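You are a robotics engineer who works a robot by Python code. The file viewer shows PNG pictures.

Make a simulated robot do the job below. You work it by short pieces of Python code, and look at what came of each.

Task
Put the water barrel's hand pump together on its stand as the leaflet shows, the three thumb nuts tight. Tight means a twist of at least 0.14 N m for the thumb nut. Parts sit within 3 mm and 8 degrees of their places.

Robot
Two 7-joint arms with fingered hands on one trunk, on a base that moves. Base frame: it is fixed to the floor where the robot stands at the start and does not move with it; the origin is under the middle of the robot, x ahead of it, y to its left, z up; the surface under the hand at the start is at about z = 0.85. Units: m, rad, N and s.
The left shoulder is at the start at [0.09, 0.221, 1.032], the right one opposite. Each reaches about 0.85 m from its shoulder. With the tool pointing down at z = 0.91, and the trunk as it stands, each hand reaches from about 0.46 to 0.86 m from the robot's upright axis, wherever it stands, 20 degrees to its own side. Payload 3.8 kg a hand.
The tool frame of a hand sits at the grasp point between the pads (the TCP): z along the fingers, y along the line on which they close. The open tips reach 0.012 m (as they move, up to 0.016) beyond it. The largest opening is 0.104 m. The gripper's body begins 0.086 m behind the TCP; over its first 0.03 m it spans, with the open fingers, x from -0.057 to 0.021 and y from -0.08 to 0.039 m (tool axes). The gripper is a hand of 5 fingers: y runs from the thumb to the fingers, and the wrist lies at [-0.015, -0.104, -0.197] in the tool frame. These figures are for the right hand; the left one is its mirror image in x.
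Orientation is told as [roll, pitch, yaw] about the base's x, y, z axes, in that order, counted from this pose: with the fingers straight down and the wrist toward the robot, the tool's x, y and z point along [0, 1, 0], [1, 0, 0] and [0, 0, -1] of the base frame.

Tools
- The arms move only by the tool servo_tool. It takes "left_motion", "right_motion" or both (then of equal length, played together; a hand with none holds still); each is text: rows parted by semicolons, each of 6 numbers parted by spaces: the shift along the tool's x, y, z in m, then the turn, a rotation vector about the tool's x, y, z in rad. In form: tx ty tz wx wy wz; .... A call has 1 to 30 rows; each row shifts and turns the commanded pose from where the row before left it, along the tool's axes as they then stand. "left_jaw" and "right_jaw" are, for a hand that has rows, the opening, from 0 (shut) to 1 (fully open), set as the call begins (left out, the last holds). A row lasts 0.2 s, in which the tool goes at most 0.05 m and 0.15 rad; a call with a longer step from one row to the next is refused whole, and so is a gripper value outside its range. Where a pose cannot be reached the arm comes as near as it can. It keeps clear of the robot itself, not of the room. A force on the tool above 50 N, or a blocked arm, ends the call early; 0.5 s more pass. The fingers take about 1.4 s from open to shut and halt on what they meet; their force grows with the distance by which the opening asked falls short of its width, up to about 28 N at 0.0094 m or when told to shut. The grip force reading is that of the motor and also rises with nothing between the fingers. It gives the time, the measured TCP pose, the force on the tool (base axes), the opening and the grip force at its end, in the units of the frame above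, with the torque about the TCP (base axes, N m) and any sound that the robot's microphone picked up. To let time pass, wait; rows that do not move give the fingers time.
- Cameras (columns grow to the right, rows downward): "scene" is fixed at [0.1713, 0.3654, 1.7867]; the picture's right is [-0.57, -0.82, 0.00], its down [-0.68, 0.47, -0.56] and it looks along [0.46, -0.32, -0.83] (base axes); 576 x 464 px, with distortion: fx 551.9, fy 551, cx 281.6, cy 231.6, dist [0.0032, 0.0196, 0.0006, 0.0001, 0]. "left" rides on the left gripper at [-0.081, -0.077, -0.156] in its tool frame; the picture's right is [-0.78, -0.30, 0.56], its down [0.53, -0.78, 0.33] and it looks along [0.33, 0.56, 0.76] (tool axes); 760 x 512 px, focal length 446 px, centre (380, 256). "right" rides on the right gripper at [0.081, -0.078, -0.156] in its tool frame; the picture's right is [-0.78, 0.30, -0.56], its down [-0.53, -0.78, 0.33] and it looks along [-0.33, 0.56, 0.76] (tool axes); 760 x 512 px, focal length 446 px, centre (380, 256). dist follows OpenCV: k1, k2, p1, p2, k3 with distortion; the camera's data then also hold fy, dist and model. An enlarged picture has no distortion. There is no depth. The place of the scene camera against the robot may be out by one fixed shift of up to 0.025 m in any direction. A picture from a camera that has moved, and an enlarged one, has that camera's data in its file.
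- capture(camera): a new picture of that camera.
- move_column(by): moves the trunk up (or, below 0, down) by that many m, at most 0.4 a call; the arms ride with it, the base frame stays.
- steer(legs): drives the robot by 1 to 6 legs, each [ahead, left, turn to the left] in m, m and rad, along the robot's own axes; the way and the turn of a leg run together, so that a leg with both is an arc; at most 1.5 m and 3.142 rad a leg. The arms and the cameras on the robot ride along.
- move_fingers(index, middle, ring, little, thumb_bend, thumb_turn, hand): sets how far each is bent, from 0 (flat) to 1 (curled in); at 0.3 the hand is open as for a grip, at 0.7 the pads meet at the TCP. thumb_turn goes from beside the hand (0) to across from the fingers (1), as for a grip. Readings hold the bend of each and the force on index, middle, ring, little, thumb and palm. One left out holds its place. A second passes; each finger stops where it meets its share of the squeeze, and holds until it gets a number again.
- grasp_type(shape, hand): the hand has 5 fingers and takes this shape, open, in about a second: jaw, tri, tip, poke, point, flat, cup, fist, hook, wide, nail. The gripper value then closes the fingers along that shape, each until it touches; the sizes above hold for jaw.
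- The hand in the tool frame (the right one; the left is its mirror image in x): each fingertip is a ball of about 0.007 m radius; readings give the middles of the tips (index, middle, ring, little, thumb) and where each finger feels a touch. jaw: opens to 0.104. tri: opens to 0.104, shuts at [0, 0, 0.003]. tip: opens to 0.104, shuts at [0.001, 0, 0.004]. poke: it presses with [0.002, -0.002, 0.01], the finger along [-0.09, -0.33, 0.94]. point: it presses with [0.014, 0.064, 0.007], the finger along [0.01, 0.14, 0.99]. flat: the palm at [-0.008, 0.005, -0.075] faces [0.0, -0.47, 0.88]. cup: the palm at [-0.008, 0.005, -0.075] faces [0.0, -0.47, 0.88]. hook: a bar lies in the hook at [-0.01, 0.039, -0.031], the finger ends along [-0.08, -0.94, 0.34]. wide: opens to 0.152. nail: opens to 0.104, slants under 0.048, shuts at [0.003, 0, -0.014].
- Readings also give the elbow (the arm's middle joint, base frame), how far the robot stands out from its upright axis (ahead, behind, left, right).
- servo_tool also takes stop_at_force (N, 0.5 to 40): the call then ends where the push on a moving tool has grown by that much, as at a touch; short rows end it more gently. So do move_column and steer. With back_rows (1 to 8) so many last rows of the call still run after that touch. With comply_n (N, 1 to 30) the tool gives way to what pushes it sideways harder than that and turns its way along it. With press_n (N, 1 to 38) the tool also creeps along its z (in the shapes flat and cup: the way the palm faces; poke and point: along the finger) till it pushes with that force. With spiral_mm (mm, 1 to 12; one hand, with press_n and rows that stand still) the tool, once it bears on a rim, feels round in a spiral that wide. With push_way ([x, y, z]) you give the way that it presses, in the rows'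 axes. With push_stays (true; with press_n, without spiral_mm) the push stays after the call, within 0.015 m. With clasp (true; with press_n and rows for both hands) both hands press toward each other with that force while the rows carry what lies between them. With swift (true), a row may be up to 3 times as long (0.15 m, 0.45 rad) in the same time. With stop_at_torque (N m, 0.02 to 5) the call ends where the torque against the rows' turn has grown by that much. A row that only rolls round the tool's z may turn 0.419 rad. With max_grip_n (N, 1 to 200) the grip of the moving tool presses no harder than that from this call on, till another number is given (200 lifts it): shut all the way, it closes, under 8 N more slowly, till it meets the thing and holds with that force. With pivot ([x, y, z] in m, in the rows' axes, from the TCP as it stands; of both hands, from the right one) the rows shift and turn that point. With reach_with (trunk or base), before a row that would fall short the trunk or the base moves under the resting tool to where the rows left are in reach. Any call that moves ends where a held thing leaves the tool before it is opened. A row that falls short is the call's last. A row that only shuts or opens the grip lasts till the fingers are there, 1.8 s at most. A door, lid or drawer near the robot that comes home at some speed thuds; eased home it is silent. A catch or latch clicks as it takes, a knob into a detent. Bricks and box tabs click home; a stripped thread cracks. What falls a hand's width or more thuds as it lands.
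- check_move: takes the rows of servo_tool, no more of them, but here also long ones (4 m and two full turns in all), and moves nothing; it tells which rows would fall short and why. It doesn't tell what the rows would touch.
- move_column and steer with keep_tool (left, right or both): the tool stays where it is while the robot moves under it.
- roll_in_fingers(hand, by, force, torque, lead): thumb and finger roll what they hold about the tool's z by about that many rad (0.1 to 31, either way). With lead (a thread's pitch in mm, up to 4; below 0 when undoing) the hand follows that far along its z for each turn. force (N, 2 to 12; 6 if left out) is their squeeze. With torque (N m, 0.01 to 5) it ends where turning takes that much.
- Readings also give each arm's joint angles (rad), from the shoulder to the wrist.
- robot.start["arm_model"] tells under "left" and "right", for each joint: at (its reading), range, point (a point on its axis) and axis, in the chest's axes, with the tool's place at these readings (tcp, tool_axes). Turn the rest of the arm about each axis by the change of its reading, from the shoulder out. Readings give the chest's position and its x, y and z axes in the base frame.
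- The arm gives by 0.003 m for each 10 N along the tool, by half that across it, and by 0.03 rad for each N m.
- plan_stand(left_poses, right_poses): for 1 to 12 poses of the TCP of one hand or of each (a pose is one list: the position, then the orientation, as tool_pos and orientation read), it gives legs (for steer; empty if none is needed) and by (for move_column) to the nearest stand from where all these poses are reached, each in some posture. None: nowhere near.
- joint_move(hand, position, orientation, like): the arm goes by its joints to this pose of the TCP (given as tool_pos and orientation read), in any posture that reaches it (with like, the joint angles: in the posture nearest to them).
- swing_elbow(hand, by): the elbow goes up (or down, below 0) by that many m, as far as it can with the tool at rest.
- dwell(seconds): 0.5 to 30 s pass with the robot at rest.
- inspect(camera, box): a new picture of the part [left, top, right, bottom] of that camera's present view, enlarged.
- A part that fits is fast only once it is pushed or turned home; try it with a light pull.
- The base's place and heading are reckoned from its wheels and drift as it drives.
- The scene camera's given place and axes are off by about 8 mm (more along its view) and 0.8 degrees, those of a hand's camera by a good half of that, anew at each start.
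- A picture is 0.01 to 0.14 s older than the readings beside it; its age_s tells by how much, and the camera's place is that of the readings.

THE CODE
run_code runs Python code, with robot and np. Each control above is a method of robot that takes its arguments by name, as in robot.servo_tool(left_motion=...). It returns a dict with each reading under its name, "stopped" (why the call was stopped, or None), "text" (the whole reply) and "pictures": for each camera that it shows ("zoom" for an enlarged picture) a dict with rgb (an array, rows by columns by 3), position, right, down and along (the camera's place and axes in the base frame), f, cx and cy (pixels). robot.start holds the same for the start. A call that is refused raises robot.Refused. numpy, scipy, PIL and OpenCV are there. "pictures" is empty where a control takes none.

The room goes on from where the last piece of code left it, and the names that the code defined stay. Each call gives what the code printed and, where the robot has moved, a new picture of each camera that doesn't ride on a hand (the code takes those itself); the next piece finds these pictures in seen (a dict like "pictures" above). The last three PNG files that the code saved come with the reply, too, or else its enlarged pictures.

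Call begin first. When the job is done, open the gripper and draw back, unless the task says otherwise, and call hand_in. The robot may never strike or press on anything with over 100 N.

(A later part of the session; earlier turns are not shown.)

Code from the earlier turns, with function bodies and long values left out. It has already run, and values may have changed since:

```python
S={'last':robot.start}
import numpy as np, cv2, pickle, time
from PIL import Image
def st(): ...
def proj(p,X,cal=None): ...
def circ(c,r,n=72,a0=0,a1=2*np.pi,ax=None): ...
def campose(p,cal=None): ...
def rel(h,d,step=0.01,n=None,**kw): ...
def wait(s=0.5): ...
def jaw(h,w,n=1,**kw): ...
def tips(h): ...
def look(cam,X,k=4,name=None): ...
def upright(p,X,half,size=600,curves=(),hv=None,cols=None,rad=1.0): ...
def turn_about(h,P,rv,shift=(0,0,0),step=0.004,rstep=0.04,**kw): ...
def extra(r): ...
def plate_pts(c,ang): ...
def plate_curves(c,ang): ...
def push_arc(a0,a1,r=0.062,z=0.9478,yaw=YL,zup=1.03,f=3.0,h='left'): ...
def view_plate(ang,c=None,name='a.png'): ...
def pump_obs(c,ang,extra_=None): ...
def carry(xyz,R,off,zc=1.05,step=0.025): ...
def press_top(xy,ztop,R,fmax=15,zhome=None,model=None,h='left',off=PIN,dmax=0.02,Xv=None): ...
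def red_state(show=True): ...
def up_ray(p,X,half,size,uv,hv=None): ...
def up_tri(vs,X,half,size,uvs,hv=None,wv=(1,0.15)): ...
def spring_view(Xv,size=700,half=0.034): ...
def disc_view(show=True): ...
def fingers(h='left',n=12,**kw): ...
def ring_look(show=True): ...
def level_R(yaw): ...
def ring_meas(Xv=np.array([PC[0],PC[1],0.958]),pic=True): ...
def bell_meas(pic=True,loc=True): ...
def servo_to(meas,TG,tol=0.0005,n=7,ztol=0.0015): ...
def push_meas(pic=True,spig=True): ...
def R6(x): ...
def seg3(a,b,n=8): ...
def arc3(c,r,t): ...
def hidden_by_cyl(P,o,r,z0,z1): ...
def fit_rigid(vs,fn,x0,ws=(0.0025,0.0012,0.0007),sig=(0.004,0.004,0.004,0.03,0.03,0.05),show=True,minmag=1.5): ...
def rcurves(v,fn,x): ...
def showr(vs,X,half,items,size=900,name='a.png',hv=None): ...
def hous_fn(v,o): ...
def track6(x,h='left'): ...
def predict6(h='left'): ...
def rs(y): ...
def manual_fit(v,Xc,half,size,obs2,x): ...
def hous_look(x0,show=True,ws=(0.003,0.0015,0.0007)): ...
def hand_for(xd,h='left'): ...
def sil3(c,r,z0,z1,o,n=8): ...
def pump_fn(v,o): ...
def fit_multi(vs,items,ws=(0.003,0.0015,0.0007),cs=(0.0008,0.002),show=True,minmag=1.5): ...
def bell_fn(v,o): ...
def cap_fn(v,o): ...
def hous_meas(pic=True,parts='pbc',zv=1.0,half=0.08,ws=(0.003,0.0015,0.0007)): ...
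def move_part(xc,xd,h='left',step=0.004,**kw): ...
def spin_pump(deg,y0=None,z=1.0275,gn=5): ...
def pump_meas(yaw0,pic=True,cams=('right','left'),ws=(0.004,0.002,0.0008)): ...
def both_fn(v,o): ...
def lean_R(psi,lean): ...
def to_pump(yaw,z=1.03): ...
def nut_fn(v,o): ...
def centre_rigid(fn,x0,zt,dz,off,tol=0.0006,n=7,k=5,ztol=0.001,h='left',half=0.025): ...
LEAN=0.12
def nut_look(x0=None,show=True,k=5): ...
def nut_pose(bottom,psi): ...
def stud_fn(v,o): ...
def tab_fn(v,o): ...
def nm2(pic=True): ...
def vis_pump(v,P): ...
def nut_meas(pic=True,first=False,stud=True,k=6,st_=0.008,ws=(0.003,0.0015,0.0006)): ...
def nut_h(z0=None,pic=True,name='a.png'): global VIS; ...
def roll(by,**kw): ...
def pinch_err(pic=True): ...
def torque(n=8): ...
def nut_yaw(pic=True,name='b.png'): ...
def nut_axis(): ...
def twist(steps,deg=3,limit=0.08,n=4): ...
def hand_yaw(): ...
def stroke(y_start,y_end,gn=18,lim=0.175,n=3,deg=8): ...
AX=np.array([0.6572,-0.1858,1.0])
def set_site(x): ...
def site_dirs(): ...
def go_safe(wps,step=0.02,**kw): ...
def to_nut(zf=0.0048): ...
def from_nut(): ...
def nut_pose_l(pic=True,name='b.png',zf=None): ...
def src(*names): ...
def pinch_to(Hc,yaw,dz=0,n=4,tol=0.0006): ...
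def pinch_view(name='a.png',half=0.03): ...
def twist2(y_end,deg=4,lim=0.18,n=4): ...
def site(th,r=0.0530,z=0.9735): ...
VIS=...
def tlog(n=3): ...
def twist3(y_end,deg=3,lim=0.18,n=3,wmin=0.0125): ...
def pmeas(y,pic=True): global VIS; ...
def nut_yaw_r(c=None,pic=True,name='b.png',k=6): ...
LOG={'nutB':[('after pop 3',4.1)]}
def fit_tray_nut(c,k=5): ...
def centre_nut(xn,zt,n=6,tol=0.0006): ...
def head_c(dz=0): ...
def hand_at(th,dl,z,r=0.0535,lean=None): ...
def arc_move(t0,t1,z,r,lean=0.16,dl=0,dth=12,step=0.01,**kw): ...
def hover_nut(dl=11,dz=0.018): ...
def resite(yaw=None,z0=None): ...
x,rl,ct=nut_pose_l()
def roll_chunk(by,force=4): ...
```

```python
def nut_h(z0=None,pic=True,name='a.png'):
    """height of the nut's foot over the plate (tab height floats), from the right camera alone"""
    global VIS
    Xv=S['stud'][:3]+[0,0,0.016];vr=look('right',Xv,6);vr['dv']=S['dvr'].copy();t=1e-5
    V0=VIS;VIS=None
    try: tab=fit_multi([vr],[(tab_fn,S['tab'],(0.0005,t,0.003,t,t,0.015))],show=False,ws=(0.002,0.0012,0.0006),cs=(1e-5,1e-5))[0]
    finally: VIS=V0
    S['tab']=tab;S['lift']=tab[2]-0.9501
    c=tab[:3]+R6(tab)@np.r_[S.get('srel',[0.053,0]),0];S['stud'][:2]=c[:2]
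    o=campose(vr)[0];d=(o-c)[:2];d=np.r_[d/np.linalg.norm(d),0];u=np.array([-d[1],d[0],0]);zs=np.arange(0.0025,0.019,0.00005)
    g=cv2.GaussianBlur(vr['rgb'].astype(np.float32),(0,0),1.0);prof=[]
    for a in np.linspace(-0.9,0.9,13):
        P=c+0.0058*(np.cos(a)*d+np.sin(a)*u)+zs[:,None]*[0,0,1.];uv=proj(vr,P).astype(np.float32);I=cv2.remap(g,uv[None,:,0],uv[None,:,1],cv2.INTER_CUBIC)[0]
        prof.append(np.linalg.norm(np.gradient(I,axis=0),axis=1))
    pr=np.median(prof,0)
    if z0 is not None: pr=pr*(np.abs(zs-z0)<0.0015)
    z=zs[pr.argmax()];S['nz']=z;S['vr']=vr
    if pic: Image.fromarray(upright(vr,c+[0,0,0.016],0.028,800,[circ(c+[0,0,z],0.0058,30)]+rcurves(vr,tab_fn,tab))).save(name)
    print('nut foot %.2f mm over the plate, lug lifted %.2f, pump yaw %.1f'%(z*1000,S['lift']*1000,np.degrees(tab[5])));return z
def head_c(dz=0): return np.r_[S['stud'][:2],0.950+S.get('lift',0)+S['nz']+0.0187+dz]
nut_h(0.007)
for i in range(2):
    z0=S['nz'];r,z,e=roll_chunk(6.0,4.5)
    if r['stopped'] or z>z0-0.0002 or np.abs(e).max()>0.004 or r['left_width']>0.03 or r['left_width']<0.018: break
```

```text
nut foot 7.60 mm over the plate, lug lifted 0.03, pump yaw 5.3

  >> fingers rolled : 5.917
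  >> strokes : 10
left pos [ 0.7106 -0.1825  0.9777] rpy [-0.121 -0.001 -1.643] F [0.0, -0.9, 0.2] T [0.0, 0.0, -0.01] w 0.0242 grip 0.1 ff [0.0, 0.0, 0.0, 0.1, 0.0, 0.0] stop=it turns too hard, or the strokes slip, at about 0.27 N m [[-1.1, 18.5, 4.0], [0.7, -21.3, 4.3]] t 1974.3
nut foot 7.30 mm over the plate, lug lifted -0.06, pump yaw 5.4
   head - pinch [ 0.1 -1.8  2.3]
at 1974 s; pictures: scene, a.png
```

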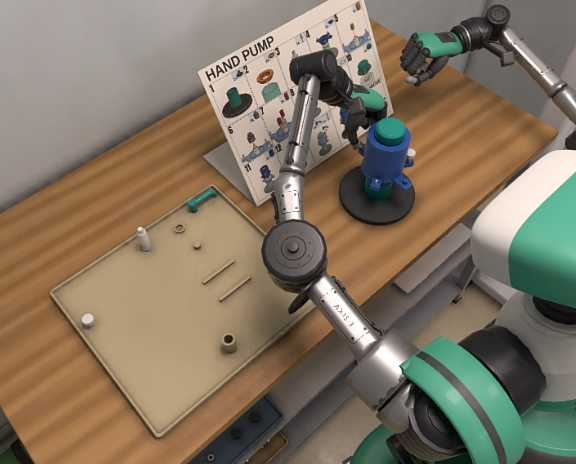

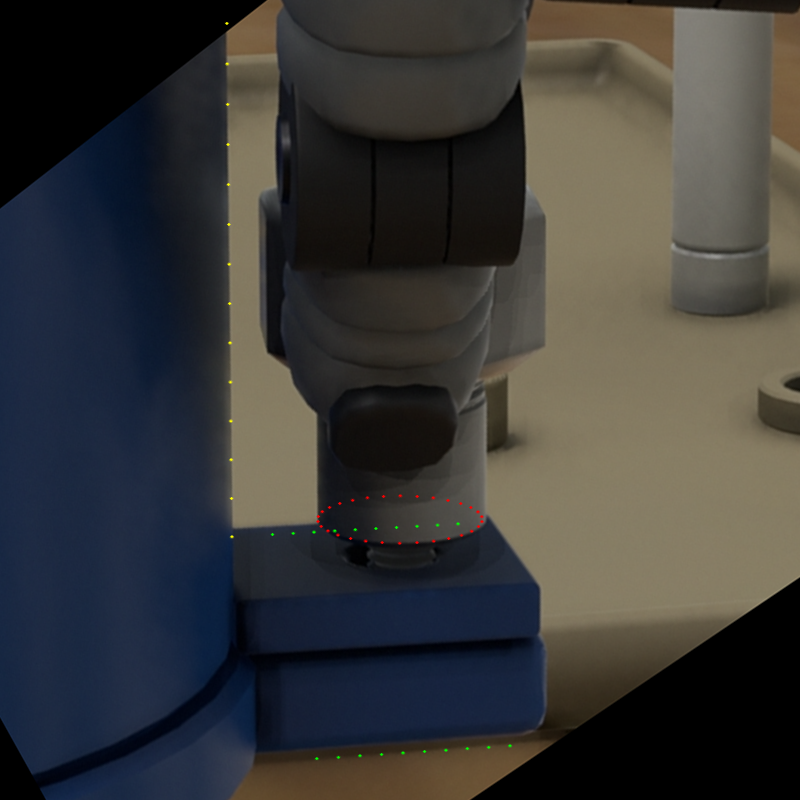

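```python
def lug_lift(vr=None):
    """height of the dark joint line between tab and lug on their near face"""
    vr=vr or S['vr'];th,ur,ut=site_dirs();g=cv2.GaussianBlur(vr['rgb'].astype(np.float32),(0,0),1.0).sum(2);zs=np.arange(-0.0025,0.003,0.00005);prof=[]
    for r_ in np.linspace(0.047,0.059,13):
        P=np.r_[S['tab'][:2],0.950]+r_*ur-0.009*ut+zs[:,None]*[0,0,1.];uv=proj(vr,P).astype(np.float32);prof.append(cv2.remap(g,uv[None,:,0],uv[None,:,1],cv2.INTER_CUBIC)[0])
    pr=np.mean(prof,0);pr=np.convolve(pr,np.ones(5)/5,'same');pr[:3]=pr[-3:]=1e9;return zs[pr.argmin()]
def nh(z0=None,pic=True):
    z=nut_h(z0,pic=pic)+S['lift'];l=lug_lift();print('   foot over joint line %.2f (line at %.2f)'%((z-l)*1000,l*1000));return z-l
nh(0.0073)
y0=nut_yaw_r(pic=False)
x,rl,ct=nut_pose_l()
pinch_to(head_c(),-80,-0.002)
jaw('left',0.013,max_grip_n=8);wait(1.0);tlog(3)
twist3(-96,deg=4,lim=0.1)
jaw('left',0.027);wait(1.0)
x,rl,ct=nut_pose_l()
```

```text
nut foot 7.30 mm over the plate, lug lifted -0.10, pump yaw 5.6
   foot over joint line 6.55 (line at 0.65)
nut yaw 1.2, on pump 40.7 (mod 45), side offset -1.7 mm
nut yaw 24.2, on pump 18.7 (mod 45), flats vs pinch 5.7, inliers 15, centre in tool [-1.7  0.1  2. ]
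pinch err (tool) mm [-0.5  0.1  3.5] yaw -80.0
yaw -80 Tz -0.007/0.003 F [-0.3 -0.1 -0. ] w 15.4 ff [6.7, 6.7] tips [[-0.1, 14.0, 3.8], [0.1, -17.0, 2.4]] touch [[-0.3, -5.9, 0.8], [0.1, 6.1, 0.8]] bend 0.64 0.63
yaw -84 Tz 0.023/0.049 F [ 1.7 -0.8  0.7] w 18.0 ff [7.4, 6.7] tips [[-0.7, 14.2, 3.5], [-0.4, -17.4, 2.2]] touch [[-0.9, -5.6, 0.8], [-0.3, 6.7, 0.7]] bend 0.64 0.62
yaw -88 Tz 0.010/0.018 F [-0.1 -0.4 -0.1] w 18.0 ff [7.0, 7.0] tips [[-0.7, 14.2, 3.5], [-1.2, -16.8, 2.6]] touch [[-0.8, -5.4, 1.0], [0.1, 6.1, 1.0]] bend 0.65 0.62
yaw -92 Tz 0.027/0.019 F [-0.5 -0.4  0. ] w 16.0 ff [7.3, 6.9] tips [[-0.7, 14.2, 3.5], [-1.3, -16.2, 3.6]] touch [[-0.5, -4.3, 0.4], [0.2, 5.2, -0.7]] bend 0.64 0.63
yaw -96 Tz -0.010/0.005 F [ 0.4 -0.1  0.6] w 15.2 ff [7.2, 7.1] tips [[-0.7, 14.2, 3.5], [-0.4, -16.1, 2.3]] touch [[1.4, -3.6, 0.4], [0.7, 5.4, 0.6]] bend 0.64 0.63
nut yaw 7.5, on pump 1.9 (mod 45), flats vs pinch -9.4, inliers 12, centre in tool [-2.2 -2.4  3.3]
at 1992 s; pictures: scene, a.png, b.png
```

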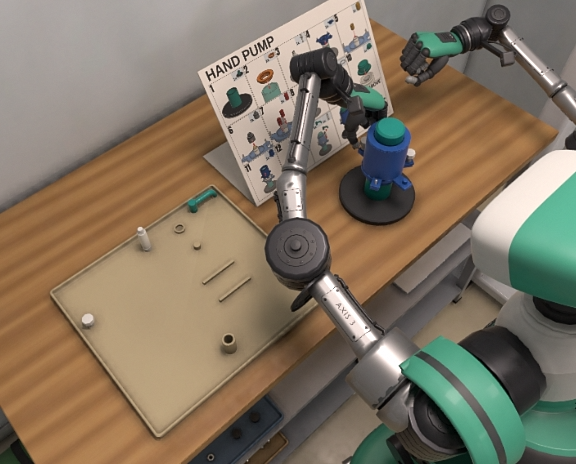

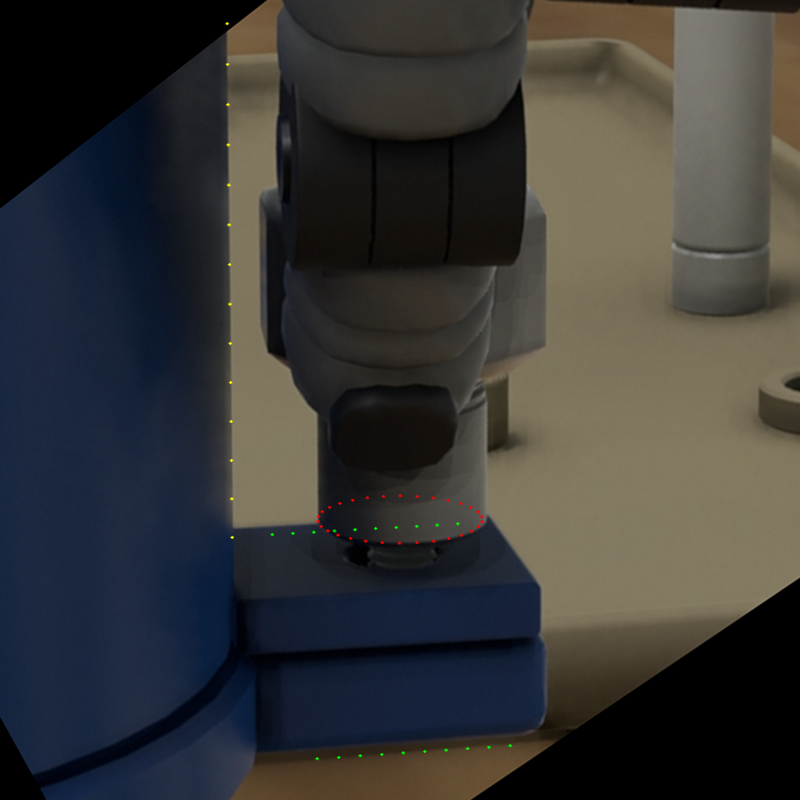

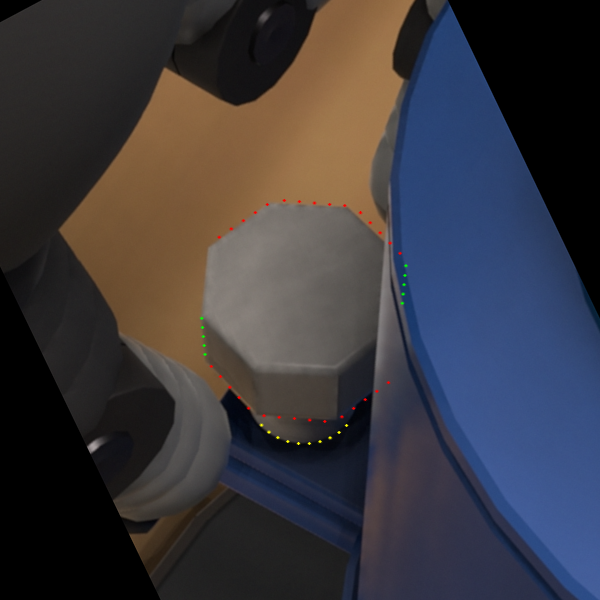

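```python
def roll_chunk(by,force=5.5):
    z0=S['nz'];r=roll(by,force=force,lead=0.8)
    z=nh(z0-by*0.0001);T=tips('left');e=head_c()-(T[0]+T[4])/2;print('   head - pinch',np.round(e*1000,1));return r,z,e
z=nh(0.0072);pinch_to(head_c(),-92,-0.0005)
for i in range(3):
    z0=z;r,z,e=roll_chunk(5.0,5.5)
    if z<0.0051 or z>z0-0.00015 or np.abs(e).max()>0.004 or r['left_width']>0.03 or r['left_width']<0.018: break
```

```text
nut foot 7.25 mm over the plate, lug lifted -0.04, pump yaw 5.7
   foot over joint line 6.51 (line at 0.70)
pinch err (tool) mm [-0.2  1.   3.2] yaw -92.0

  >> fingers rolled : 4.957
  >> strokes : 9
left pos [ 0.7103 -0.1822  0.978 ] rpy [-0.12   0.002 -1.608] F [0.8, 0.1, -0.7] T [0.0, -0.02, 0.01] w 0.0224 grip 0.0 ff [0.1, 0.0, 0.0, 0.1, 0.1, 0.0] stop=None [[-0.6, 17.6, 4.5], [1.4, -21.9, 3.5]] t 2018.8
nut foot 6.35 mm over the plate, lug lifted 1.08, pump yaw 5.9
   foot over joint line 6.23 (line at 1.20)
   head - pinch [-0.3 -2.4  2.1]

  >> fingers rolled : 4.974
  >> strokes : 9
left pos [ 0.7102 -0.181   0.9783] rpy [-0.12   0.002 -1.608] F [0.2, 0.3, 0.3] T [-0.03, 0.03, -0.03] w 0.0216 grip 0.1 ff [0.0, 0.0, 0.0, 0.0, 0.1, 0.1] stop=None [[-1.2, 18.5, 5.5], [-1.0, -21.1, 3.3]] t 2039.5
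nut foot 6.95 mm over the plate, lug lifted -0.12, pump yaw 6.0
   foot over joint line 5.88 (line at 0.95)
   head - pinch [ 1.3 -2.7  1.5]

  >> fingers rolled : 5.009
  >> strokes : 10
left pos [ 0.7102 -0.181   0.9779] rpy [-0.12   0.002 -1.608] F [-0.6, 0.0, -0.1] T [0.0, 0.0, -0.01] w 0.0235 grip 0.1 ff [0.1, 0.1, 0.0, 0.0, 0.0, 0.1] stop=None [[-0.5, 17.7, 3.9], [-1.3, -22.2, 2.7]] t 2061.9
nut foot 5.50 mm over the plate, lug lifted 0.97, pump yaw 6.2
   foot over joint line 5.42 (line at 1.05)
   head - pinch [ 1.3 -3.4  0.4]
at 2062 s; pictures: scene, a.png
```

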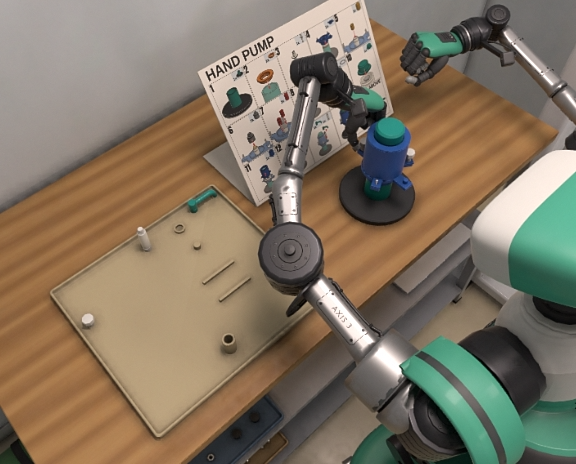

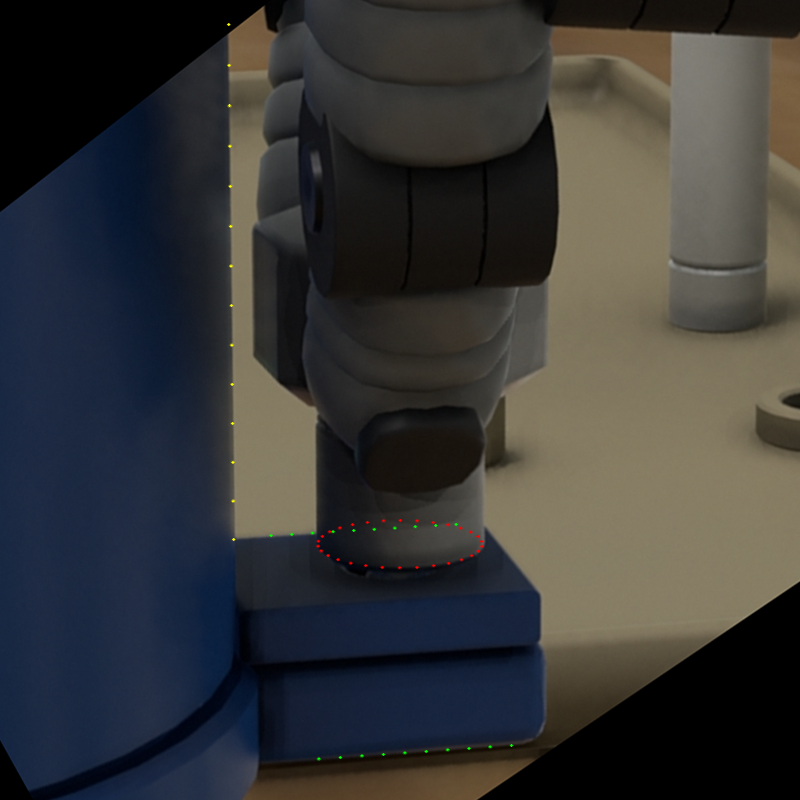

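```python
for i in range(4):
    z0=z;r,z,e=roll_chunk(4.0,5.5)
    if z>z0-0.00012 or np.abs(e[[0,2]]).max()>0.004 or r['left_width']>0.03 or r['left_width']<0.018: break
rel('left',[0.001,0,0.018],step=0.004);turn_about('left',nut_axis(),[0,0,np.radians(-96-hand_yaw())],rstep=0.04);wait()
XPU=pmeas(5,pic=False);resite(np.degrees(XPU[5]),0.0055);nh(0.0052);nut_yaw_r(pic=False);x,rl,ct=nut_pose_l();print(S['stud'],x)
```

```text
>> fingers rolled : 3.997
  >> strokes : 8
left pos [ 0.7105 -0.1819  0.9776] rpy [-0.12   0.002 -1.608] F [-0.1, 0.2, 0.0] T [-0.03, 0.01, -0.03] w 0.0218 grip 0.0 ff [0.0, 0.0, 0.1, 0.1, 0.0, 0.1] stop=None [[-0.5, 17.7, 3.9], [0.7, -21.6, 2.5]] t 2080.6
nut foot 5.35 mm over the plate, lug lifted 0.96, pump yaw 6.3
   foot over joint line 5.26 (line at 1.05)
   head - pinch [-0.1 -2.1  0.6]

  >> fingers rolled : 3.997
  >> strokes : 8
left pos [ 0.7097 -0.1821  0.9757] rpy [-0.12   0.002 -1.608] F [-0.1, 0.8, 0.2] T [0.02, 0.01, -0.04] w 0.0195 grip 0.0 ff [0.0, 0.0, 0.0, 0.1, 0.0, 0.0] stop=None [[-0.3, 17.9, 5.0], [0.7, -21.6, 2.5]] t 2099.1
nut foot 5.50 mm over the plate, lug lifted 1.13, pump yaw 6.6
   foot over joint line 5.38 (line at 1.25)
   head - pinch [ 0.4 -1.6  3.4]
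pump [ 0.6573 -0.1851  0.9502 -0.0002  0.0025] yaw 9.41
nut foot 5.55 mm over the plate, lug lifted 0.32, pump yaw 9.3
nut foot 5.55 mm over the plate, lug lifted 0.35, pump yaw 9.2
   foot over joint line 5.45 (line at 0.45)
nut yaw 16.8, on pump 7.6 (mod 45), side offset 0.3 mm
nut yaw 18.2, on pump 9.0 (mod 45), flats vs pinch 1.6, inliers 19, centre in tool [ 0.4 -3.4 19.9]
[ 0.7088 -0.1774  0.95    0.      0.      0.    ] [ 0.7078 -0.1779  0.9555 -0.     -0.0001  0.3174]
at 2102 s; pictures: scene, a.png, b.png
```

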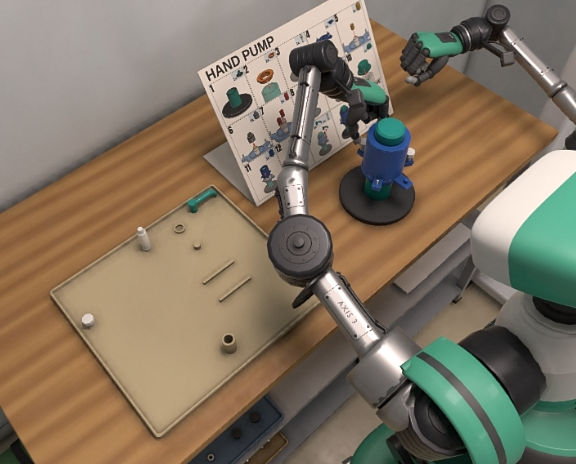

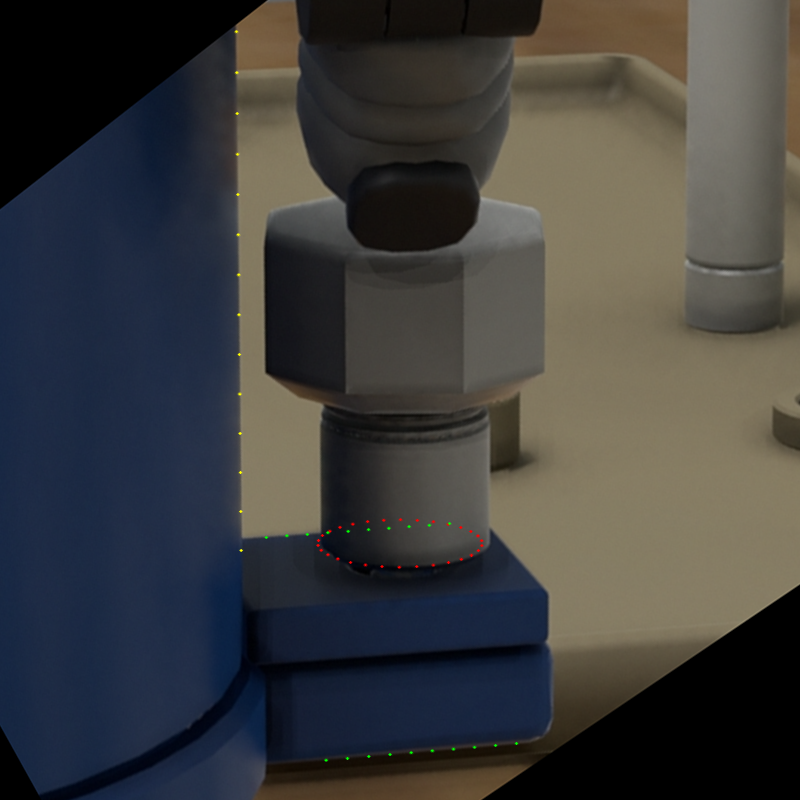

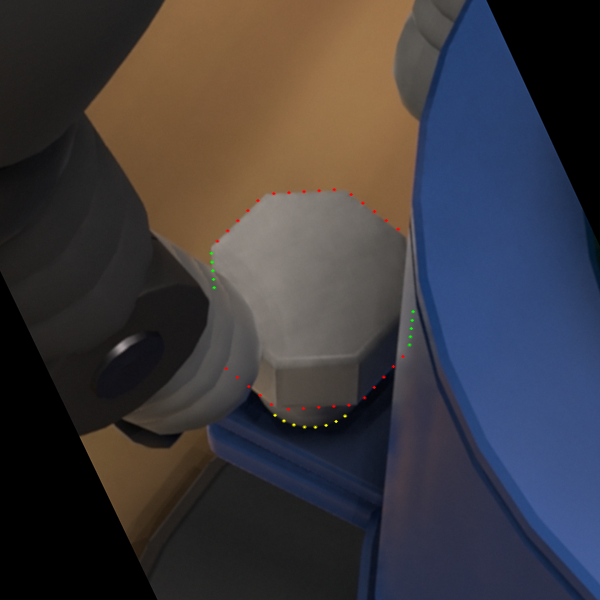

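```python
jaw('left',0.029,max_grip_n=8)
th=np.degrees(S['tab'][5])
pinch_to(head_c(),th-90+14,0.012);pinch_to(head_c(),th-90+14,-0.002)
jaw('left',0.013,max_grip_n=9);wait(1.0);tlog(3)
twist3(th-90-11,deg=6.25,lim=0.1)
jaw('left',0.029);wait(1.0)
x,rl,ct=nut_pose_l()
```

```text
pinch err (tool) mm [ 0.1 -0.2  4. ] yaw -66.8
pinch err (tool) mm [-0.3  0.2  3.8] yaw -66.8
yaw -67 Tz 0.003/0.007 F [-0.2 -0.2  0. ] w 18.6 ff [8.0, 8.1] tips [[-0.1, 16.8, 3.5], [0.0, -13.8, 2.6]] touch [[-0.7, -4.7, 0.3], [1.0, 4.7, 0.6]] bend 0.63 0.64
yaw -73 Tz 0.013/0.017 F [ 0.  -0.3  0.2] w 18.5 ff [8.1, 7.8] tips [[-0.1, 16.8, 3.5], [-0.5, -14.4, 2.6]] touch [[-1.0, -5.0, 0.4], [0.1, 6.0, 0.3]] bend 0.63 0.64
yaw -79 Tz 0.013/0.013 F [ 0.2 -0.2 -0.1] w 17.1 ff [8.2, 7.7] tips [[-0.1, 16.8, 3.5], [-0.5, -14.4, 2.6]] touch [[0.4, -4.7, -0.1], [-0.1, 6.0, 0.3]] bend 0.63 0.65
yaw -86 Tz 0.013/0.016 F [-0.8 -0.4 -0.4] w 17.2 ff [8.4, 8.0] tips [[-0.1, 16.8, 3.5], [-0.5, -14.5, 2.9]] touch [[0.0, -4.7, 0.5], [0.4, 5.5, 0.2]] bend 0.63 0.65
yaw -92 Tz 0.027/0.036 F [-0.  -0.7 -0. ] w 17.2 ff [8.5, 8.1] tips [[-0.1, 16.8, 3.5], [-0.5, -14.5, 2.9]] touch [[0.1, -4.7, 0.3], [1.4, 6.2, 0.0]] bend 0.63 0.65
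nut yaw 37.2, on pump 28.1 (mod 45), flats vs pinch 16.5, inliers 21, centre in tool [-0.8  2.4  4.7]
at 2126 s; pictures: scene, b.png
```

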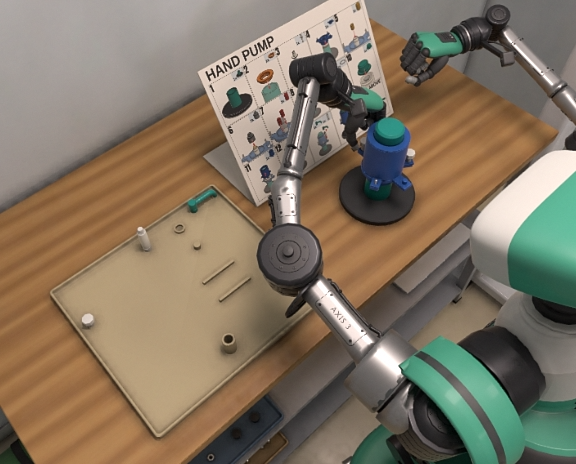

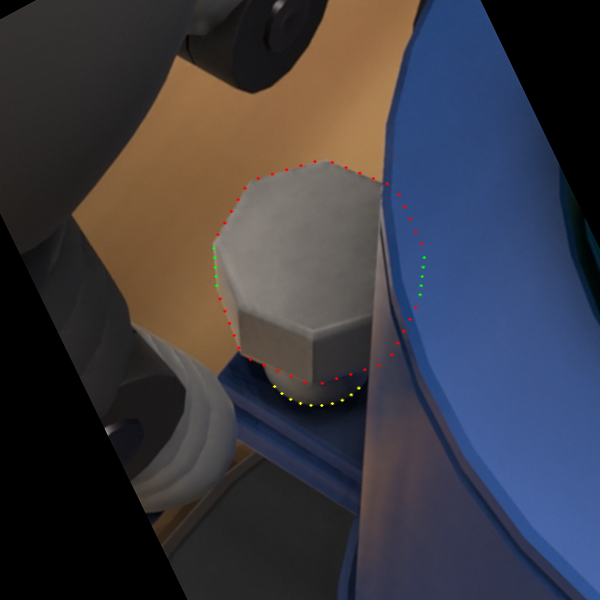

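```python
def meas_site(pic=False):
    """at the stroke's end pose: update the site from the left camera"""
    x,rl,ct=nut_pose_l(pic=pic,zf=S['nz']+S.get('lift',0))
    t_new=np.arctan2(x[1]-AX[1]+0.0005,x[0]-AX[0]);t=S['tab'][5]+0.7*(t_new-S['tab'][5])
    S['tab'][5]=t;S['stud'][:2]=S['tab'][:2]+0.0526*np.array([np.cos(t),np.sin(t)])
    return x,np.degrees(t)
def wstroke(gn=9,wask=0.013,d0=-14,d1=11,dz=-0.002,steps=2,lim=0.12,n=3):
    th=np.degrees(S['tab'][5])
    if not pinch_to(head_c(),th-90-d0,dz,n=3,tol=0.0008): return None
    jaw('left',wask,max_grip_n=gn);wait(1.0)
    tz=twist3(th-90-d1,deg=(d1-d0)/steps,lim=lim,n=n)
    w=st()['left_width'];jaw('left',0.029);wait(0.8)
    if hand_yaw()>th-90-10: turn_about('left',nut_axis(),[0,0,np.radians(th-90-11-hand_yaw())],rstep=0.05);wait()
    x,t=meas_site();a=(np.degrees(x[5])-t)%45
    d=(S['a']-a+10)%45-10;S['a']=a;S['turned']+=d
    print('== turned %.0f (sum %.0f) torque %.3f site %.1f'%(d,S['turned'],tz,t));LOG.setdefault(S['nut'],[]).append((round(S['turned'],1),round(tz,3)));return tz,d,w
x,t=meas_site();S['a']=(np.degrees(x[5])-t)%45;S['turned']=0;S['nut']='A'
for i in range(7):
    o=wstroke()
    if o is None or o[0]>0.05 or o[1]<12 or o[2]<0.013: break
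nh(0.005)
```

```text
nut yaw 37.0, on pump 27.9 (mod 45), flats vs pinch 16.3, inliers 21, centre in tool [-1.   2.3  4.4]
pinch err (tool) mm [-0.4 -0.6  3.2] yaw -68.7
yaw -81 Tz 0.040/0.022 F [-0.3 -0.5  0.1] w 16.7 ff [8.2, 7.5] tips [[-0.7, 14.6, 4.4], [-0.2, -15.1, 2.6]] touch [[-0.4, -3.9, -0.1], [-1.0, 5.4, -0.3]] bend 0.63 0.64
yaw -94 Tz 0.030/0.024 F [ 0.2 -0.4 -0. ] w 18.2 ff [7.5, 7.3] tips [[-0.7, 14.6, 4.4], [0.7, -15.0, 1.4]] touch [[-0.2, -2.8, -0.7], [-0.5, 4.6, 1.7]] bend 0.64 0.63
nut yaw 10.9, on pump 3.8 (mod 45), flats vs pinch -8.0, inliers 10, centre in tool [-1.3  1.5  3.6]
== turned 27 (sum 27) torque 0.027 site 7.6
pinch err (tool) mm [1.3 1.5 2.6] yaw -68.6
yaw -81 Tz 0.017/0.025 F [ 0.4 -0.4 -0.1] w 17.3 ff [7.7, 7.3] tips [[-1.0, 13.8, 3.3], [0.2, -15.5, 2.6]] touch [[-0.1, -4.4, 0.1], [-0.4, 4.0, 0.3]] bend 0.64 0.63
yaw -93 Tz 0.020/0.035 F [ 0.3 -0.6  0.2] w 18.0 ff [8.1, 7.7] tips [[-1.0, 13.8, 3.3], [-1.9, -16.0, 0.7]] touch [[0.3, -4.2, 0.8], [1.6, 4.8, 1.3]] bend 0.64 0.62
nut yaw 38.0, on pump 30.5 (mod 45), flats vs pinch 18.7, inliers 13, centre in tool [-2.  -1.5  0.9]
== turned 20 (sum 47) torque 0.028 site 9.8
pinch err (tool) mm [-0.4 -0.3  4.3] yaw -66.1
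yaw -79 Tz 0.053/0.011 F [-0.5 -0.3  0.1] w 18.1 ff [7.5, 7.1] tips [[0.8, 13.7, 4.3], [0.1, -16.0, 2.4]] touch [[-1.1, -4.1, -0.1], [1.0, 4.8, 0.3]] bend 0.64 0.63
yaw -91 Tz 0.013/0.009 F [-0.3 -0.2  0.1] w 16.4 ff [7.6, 7.1] tips [[-0.8, 15.3, 4.0], [-0.7, -14.7, 3.1]] touch [[0.8, -4.7, -0.1], [0.5, 4.9, 0.3]] bend 0.63 0.64
nut yaw 10.5, on pump 0.7 (mod 45), flats vs pinch -10.9, inliers 24, centre in tool [-1.5  0.3  1. ]
== turned 28 (sum 75) torque 0.011 site 10.1
pinch err (tool) mm [ 0.3 -1.6  3.2] yaw -65.9
yaw -78 Tz 0.017/0.022 F [-0.6 -0.5  0. ] w 17.6 ff [8.4, 7.7] tips [[-0.6, 13.8, 3.9], [-0.2, -16.1, 2.3]] touch [[0.0, -3.8, 0.4], [0.2, 5.1, 0.5]] bend 0.64 0.63
yaw -91 Tz 0.027/0.030 F [-0.5 -0.7 -0.1] w 17.8 ff [8.4, 7.7] tips [[-0.6, 13.8, 3.9], [-0.2, -16.1, 2.3]] touch [[1.0, -3.3, 0.3], [0.8, 6.1, 0.9]] bend 0.64 0.63
nut yaw 34.4, on pump 24.3 (mod 45), flats vs pinch 12.7, inliers 18, centre in tool [-0.4  1.3  0.6]
== turned 21 (sum 95) torque 0.028 site 9.7
pinch err (tool) mm [ 0.4 -0.6  4.1] yaw -66.0
yaw -79 Tz -0.013/0.018 F [-0.2 -0.4 -0. ] w 15.4 ff [7.0, 6.6] tips [[-0.8, 14.1, 4.2], [-1.1, -16.3, 2.9]] touch [[0.5, -4.3, -0.3], [0.1, 4.9, 0.3]] bend 0.64 0.63
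yaw -91 Tz 0.017/0.028 F [-0.6 -0.6  0.2] w 15.4 ff [7.0, 6.5] tips [[-0.8, 14.1, 4.2], [-1.1, -16.3, 2.9]] touch [[-0.4, -5.0, 0.1], [0.3, 5.4, -0.7]] bend 0.64 0.63
nut yaw 12.0, on pump 2.3 (mod 45), flats vs pinch -9.4, inliers 20, centre in tool [-2.4 -2.1  2.7]
== turned 24 (sum 119) torque 0.022 site 11.0
pinch err (tool) mm [-0.2  0.4  3.2] yaw -64.8
yaw -77 Tz 0.010/0.023 F [-0.4 -0.5 -0.1] w 15.0 ff [5.7, 5.2] tips [[-1.5, 12.7, 4.0], [-1.2, -17.0, 3.2]] touch [[1.5, -4.1, -0.1], [1.3, 5.5, -0.4]] bend 0.64 0.62
yaw -90 Tz 0.017/0.033 F [-1.1 -0.9  0.2] w 13.2 ff [5.9, 5.2] tips [[0.0, 13.4, 5.1], [-0.5, -17.0, 3.2]] touch [[0.3, -4.7, 0.0], [1.2, 5.2, -0.4]] bend 0.64 0.63
nut yaw 41.5, on pump 30.5 (mod 45), flats vs pinch 19.0, inliers 12, centre in tool [-1.7 -2.1  0.2]
== turned 17 (sum 136) torque 0.025 site 12.9
pinch err (tool) mm [0.7 0.4 3.8] yaw -63.0
yaw -76 Tz 0.020/0.015 F [-0.2 -0.3 -0. ] w 16.4 ff [8.0, 7.9] tips [[-0.3, 14.4, 4.4], [-0.7, -14.7, 2.3]] touch [[-0.3, -4.0, 0.3], [0.7, 4.7, 1.2]] bend 0.64 0.64
yaw -88 Tz 0.030/0.022 F [-2.  -0.9 -0.2] w 16.8 ff [8.4, 7.8] tips [[-0.3, 14.4, 4.4], [-0.7, -14.7, 2.3]] touch [[0.9, -4.1, -0.4], [0.9, 4.3, 0.5]] bend 0.63 0.64
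nut yaw 16.8, on pump 4.0 (mod 45), flats vs pinch -7.6, inliers 13, centre in tool [-0.   0.2  2.8]
== turned 25 (sum 161) torque 0.026 site 12.9
nut foot 5.00 mm over the plate, lug lifted 0.55, pump yaw 13.1
   foot over joint line 5.15 (line at 0.40)
at 2237 s; pictures: scene, a.png
```

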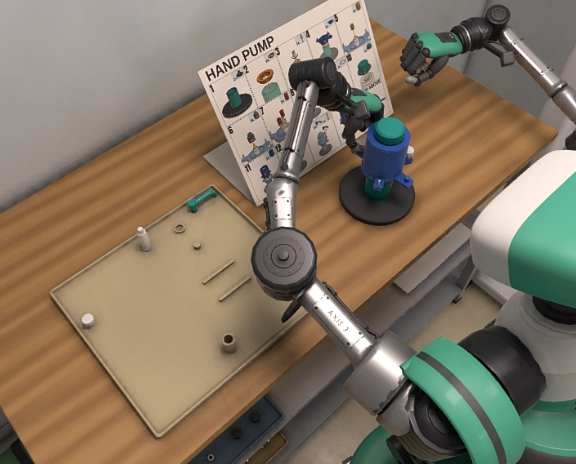

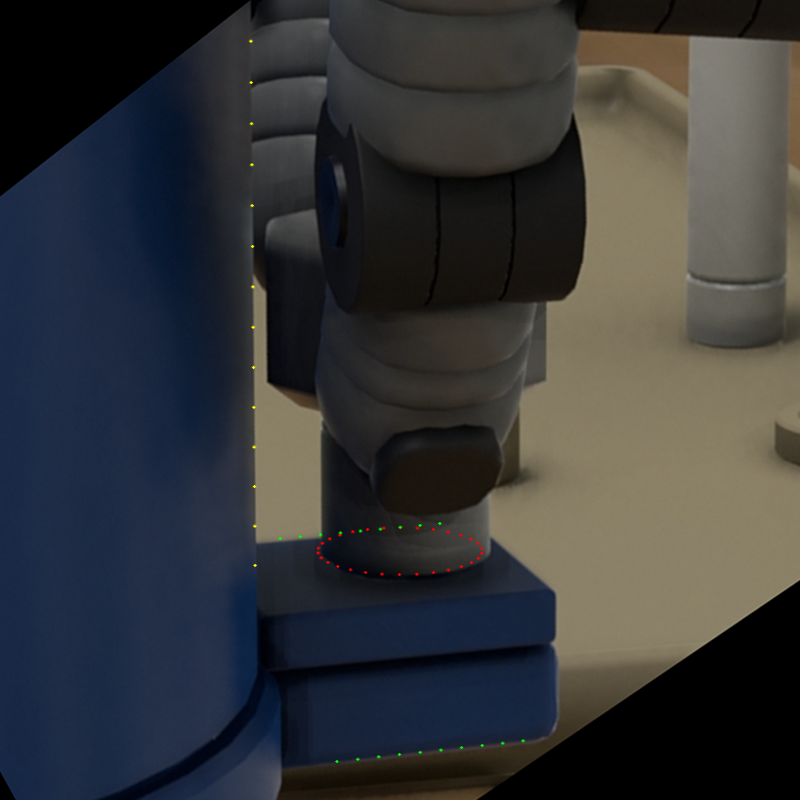

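```python
def tlog(n=3,quiet=False):
    T=[];F=[]
    for i in range(n):
        r=wait(0.5);T.append(r['left_torque']);F.append(r['left_mean force'])
    T=np.mean(T,0);F=np.mean(F,0);tp=np.array(r['left_fingertips'])[[0,4]]*1000
    th=S['tab'][5];ft=-(F[:2]@[-np.sin(th),np.cos(th)])*0.0525;fr=F[:2]@[np.cos(th),np.sin(th)];S['fr']=fr
    print(' yaw %.0f Tz %.3f/%.3f Fr %.1f Fz %.1f w %.1f/%.1f'%(hand_yaw(),T[2],ft,fr,F[2],r['left_width']*1000,tp[0,1]-tp[1,1]-14),'ff',[r['left_finger forces'][i] for i in (0,4)],'x',np.round(tp[:,0],1))
    return T[2],ft,tp,r
def twist3(y_end,deg=3,lim=0.18,n=3,wmin=0.0125):
    tz=0
    while hand_yaw()>y_end+0.5:
        d=min(deg,hand_yaw()-y_end);turn_about('left',nut_axis(),[0,0,-np.radians(d)],rstep=0.03);a,b,tp,r=tlog(n);tz=0.25*a+0.75*b
        if tz>lim or r['left_width']<wmin or abs(tp[:,0]).max()>5: break
    return tz
def wstroke(gn=9,wask=0.013,d0=-14,d1=11,dz=-0.002,steps=2,lim=0.12,n=3,home=8):
    th=np.degrees(S['tab'][5])
    if not pinch_to(head_c(),th-90-d0,dz,n=3,tol=0.0008): return None
    jaw('left',wask,max_grip_n=gn);wait(1.0)
    if abs(th-home)>2.5:
        dth=np.clip(home-th,-3,3);turn_about('left',np.r_[S['tab'][:2],0.97],[0,0,np.radians(dth)],rstep=0.02);th+=dth
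        S['tab'][5]=np.radians(th);S['stud'][:2]=S['tab'][:2]+0.0526*np.array([np.cos(S['tab'][5]),np.sin(S['tab'][5])])
    tz=twist3(th-90-d1,deg=(d1-d0)/steps,lim=lim,n=n)
    w=st()['left_width'];jaw('left',0.029);wait(0.8)
    if hand_yaw()>th-90-10: turn_about('left',nut_axis(),[0,0,np.radians(th-90-11-hand_yaw())],rstep=0.05);wait()
    x,t=meas_site();a=(np.degrees(x[5])-t)%45
    d=(S['a']-a+10)%45-10;S['a']=a;S['turned']+=d
    print('== turned %.0f (sum %.0f) torque %.3f site %.1f'%(d,S['turned'],tz,t));LOG.setdefault(S['nut'],[]).append((round(S['turned'],1),round(tz,3)));return tz,d,w
for i in range(9):
    o=wstroke()
    if o is None or o[0]>0.06 or o[1]<12 or o[2]<0.013: break
nh(0.005)
```

```text
pinch err (tool) mm [0.3 0.3 3.6] yaw -62.9
 yaw -78 Tz 0.023/0.018 Fr -1.1 Fz -0.0 w 16.3/15.2 ff [8.5, 8.4] x [ 0.3 -0.1]
 yaw -91 Tz 0.003/0.009 Fr 0.5 Fz 1.7 w 16.3/19.1 ff [4.7, 4.5] x [-0.3 -0.4]
nut yaw 37.2, on pump 27.1 (mod 45), flats vs pinch 15.5, inliers 24, centre in tool [-1.8 -1.4  0.8]
== turned 24 (sum 185) torque 0.008 site 12.7
pinch err (tool) mm [-0.7 -0.2  4.3] yaw -63.2
 yaw -79 Tz 0.033/0.019 Fr 2.6 Fz 1.3 w 19.5/15.9 ff [7.8, 7.5] x [-1.1  0.3]
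 yaw -91 Tz 0.010/0.014 Fr 2.7 Fz 0.9 w 19.5/16.8 ff [7.3, 7.7] x [-1.  -1.2]
nut yaw 13.1, on pump 3.4 (mod 45), flats vs pinch -8.1, inliers 9, centre in tool [1.9 0.2 0.1]
== turned 20 (sum 205) torque 0.013 site 8.6
pinch err (tool) mm [-1.4  0.2  3.4] yaw -67.2
 yaw -80 Tz 0.027/0.017 Fr 0.2 Fz 0.2 w 15.5/17.2 ff [7.1, 6.6] x [-1.2 -1.5]
 yaw -92 Tz 0.007/0.041 Fr 0.7 Fz 1.2 w 14.1/18.7 ff [5.4, 5.3] x [-0.1 -0.6]
nut yaw 37.4, on pump 28.8 (mod 45), flats vs pinch 17.1, inliers 14, centre in tool [-5.2 -0.3  1.6]
== turned 24 (sum 230) torque 0.032 site 12.1
pinch err (tool) mm [-0.1 -0.3  4.6] yaw -63.5
 yaw -79 Tz 0.003/0.021 Fr 0.6 Fz 0.0 w 18.3/15.7 ff [7.6, 7.3] x [ 0.8 -0.7]
 yaw -92 Tz 0.027/0.018 Fr 1.1 Fz 0.1 w 17.8/16.2 ff [7.7, 7.4] x [-1.  0.]
nut yaw 7.0, on pump 42.9 (mod 45), flats vs pinch -13.8, inliers 19, centre in tool [-2.2 -0.2  2.9]
== turned 27 (sum 257) torque 0.020 site 8.9
pinch err (tool) mm [-1.  -0.7  3.3] yaw -67.1
 yaw -80 Tz 0.013/0.023 Fr 0.3 Fz -0.1 w 15.7/16.5 ff [6.9, 6.3] x [-1.4 -0.6]
 yaw -92 Tz -0.003/0.038 Fr 1.8 Fz 0.6 w 15.6/15.7 ff [7.2, 6.6] x [-0.9  0.5]
nut yaw 28.8, on pump 19.9 (mod 45), flats vs pinch 8.1, inliers 19, centre in tool [-4.3 -0.7  2. ]
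== turned 25 (sum 282) torque 0.028 site 10.5
pinch err (tool) mm [-0.1  0.2  4. ] yaw -65.2
 yaw -80 Tz 0.020/0.021 Fr -0.1 Fz 0.1 w 18.6/17.3 ff [4.1, 3.5] x [ 0.2 -1.5]
 yaw -93 Tz 0.027/0.026 Fr 0.3 Fz 0.1 w 18.6/16.6 ff [4.3, 3.3] x [0.2 0.1]
nut yaw 7.6, on pump 44.6 (mod 45), flats vs pinch -12.2, inliers 18, centre in tool [-3.1 -0.5  2.6]
== turned 19 (sum 301) torque 0.026 site 8.6
pinch err (tool) mm [0.  0.3 4.1] yaw -67.1
 yaw -80 Tz 0.053/0.034 Fr 0.6 Fz 1.7 w 14.7/18.9 ff [4.1, 3.0] x [-1.3 -0.7]
 yaw -92 Tz 0.037/0.037 Fr 0.2 Fz 1.0 w 16.0/16.0 ff [7.8, 7.1] x [-0.9  0.1]
nut yaw 38.6, on pump 30.0 (mod 45), flats vs pinch 18.2, inliers 24, centre in tool [-1.3  0.2  0.6]
== turned 15 (sum 316) torque 0.037 site 9.4
pinch err (tool) mm [-0.1  0.6  3.4] yaw -66.4
 yaw -79 Tz 0.047/0.041 Fr 0.5 Fz 0.1 w 16.3/16.1 ff [7.8, 7.0] x [-0.3 -0.8]
 yaw -92 Tz 0.053/0.044 Fr -0.4 Fz 0.1 w 17.4/17.4 ff [8.1, 7.1] x [ 0.3 -0.4]
nut yaw 24.6, on pump 15.2 (mod 45), flats vs pinch 3.2, inliers 16, centre in tool [0.4 0.4 2.5]
== turned 14 (sum 330) torque 0.046 site 9.8
pinch err (tool) mm [ 0.4 -0.6  3.3] yaw -66.1
 yaw -79 Tz 0.047/0.036 Fr -0.1 Fz 0.0 w 14.8/17.6 ff [6.1, 4.8] x [ 0.2 -1.7]
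 yaw -91 Tz 0.067/0.047 Fr -0.1 Fz -0.5 w 14.8/17.3 ff [5.6, 4.2] x [-0.6  0.1]
nut yaw 14.6, on pump 4.8 (mod 45), flats vs pinch -7.1, inliers 17, centre in tool [-2.4 -2.3  3.9]
== turned 12 (sum 342) torque 0.052 site 11.5
nut foot 4.95 mm over the plate, lug lifted 0.20, pump yaw 11.3
   foot over joint line 4.90 (line at 0.25)
at 2390 s; pictures: scene, a.png
```

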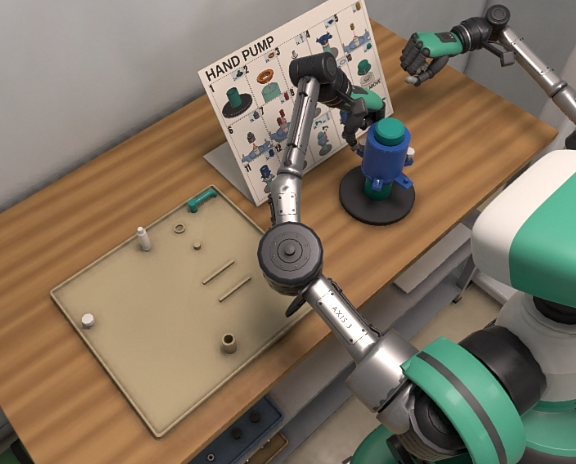

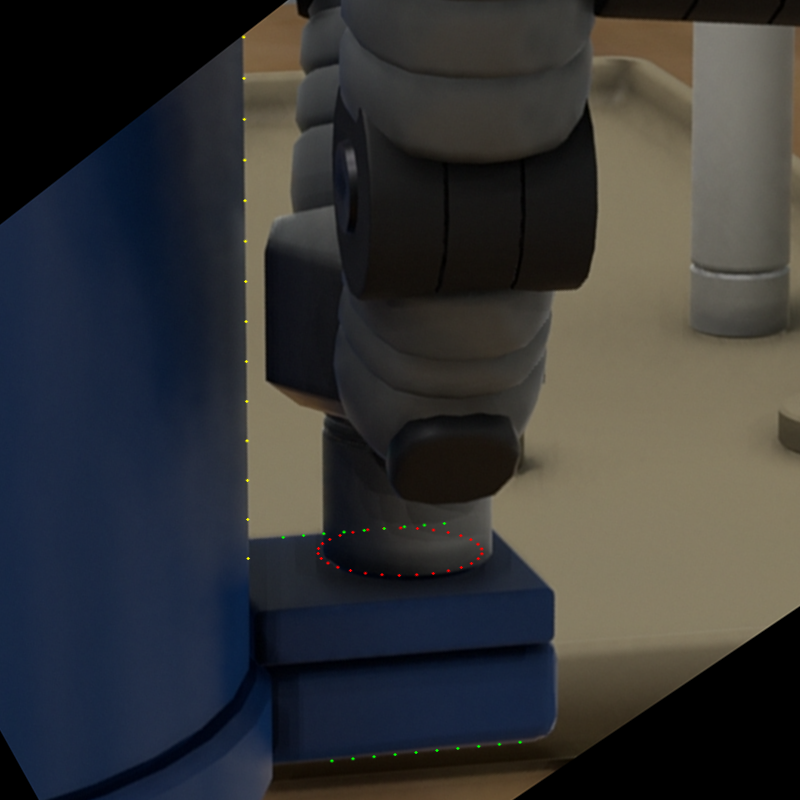

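```python
for i in range(4):
    o=wstroke(gn=11.5,wask=0.0105,d0=-16,d1=12,dz=-0.0025,steps=4,lim=0.17)
    if o is None or o[0]>0.12 or o[1]<5 or o[2]<0.0125: break
nh(0.005)
```

```text
pinch err (tool) mm [0.4 0.1 3. ] yaw -62.3
 yaw -73 Tz 0.040/0.051 Fr 1.2 Fz 0.2 w 14.0/15.6 ff [11.2, 9.8] x [ 0.1 -0.8]
 yaw -80 Tz 0.053/0.063 Fr 0.3 Fz 0.3 w 13.8/15.0 ff [11.5, 10.2] x [ 0.1 -0.1]
 yaw -87 Tz 0.067/0.083 Fr 1.0 Fz 1.5 w 13.9/15.0 ff [12.1, 10.4] x [ 0.1 -0.1]
 yaw -94 Tz 0.063/0.084 Fr 0.3 Fz 0.7 w 12.6/16.6 ff [9.5, 7.9] x [0.3 1.2]
nut yaw 36.8, on pump 28.5 (mod 45), flats vs pinch 17.5, inliers 13, centre in tool [-0.1  0.2  0.7]
== turned 20 (sum 362) torque 0.079 site 8.7
pinch err (tool) mm [-0.6 -0.3  3.1] yaw -64.7
 yaw -72 Tz 0.040/0.049 Fr 0.6 Fz -0.0 w 16.7/16.6 ff [9.9, 8.9] x [-0.7 -0.9]
 yaw -79 Tz 0.080/0.092 Fr 0.1 Fz 0.1 w 18.9/16.5 ff [10.1, 8.5] x [ 0.5 -1.2]
 yaw -86 Tz 0.087/0.107 Fr -0.5 Fz 0.0 w 17.4/16.0 ff [9.4, 8.8] x [-0.1 -1. ]
 yaw -93 Tz 0.117/0.109 Fr -1.3 Fz 0.1 w 17.3/16.0 ff [9.5, 8.8] x [-0.1 -0.1]
nut yaw 24.6, on pump 15.9 (mod 45), flats vs pinch 4.9, inliers 17, centre in tool [-0.5  0.7  2.2]
== turned 12 (sum 374) torque 0.111 site 8.9
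pinch err (tool) mm [-0.6 -0.2  4.6] yaw -64.7
 yaw -72 Tz 0.053/0.063 Fr -0.2 Fz -0.0 w 17.0/15.5 ff [10.6, 9.5] x [-1.1 -1. ]
 yaw -79 Tz 0.130/0.123 Fr 0.3 Fz -0.0 w 16.8/15.6 ff [12.1, 9.5] x [-0.8 -1.3]
 yaw -86 Tz 0.103/0.129 Fr 0.6 Fz 0.1 w 16.1/16.4 ff [10.6, 8.5] x [-0.8  0.5]
 yaw -93 Tz 0.120/0.151 Fr 1.8 Fz 1.4 w 16.9/16.4 ff [11.2, 8.7] x [-0.8  0.6]
nut yaw 11.1, on pump 2.2 (mod 45), flats vs pinch -8.7, inliers 12, centre in tool [-2.2  0.7  1.9]
== turned 15 (sum 389) torque 0.143 site 9.9
nut foot 4.80 mm over the plate, lug lifted 0.23, pump yaw 9.8
   foot over joint line 4.73 (line at 0.30)
at 2456 s; pictures: scene, a.png
```

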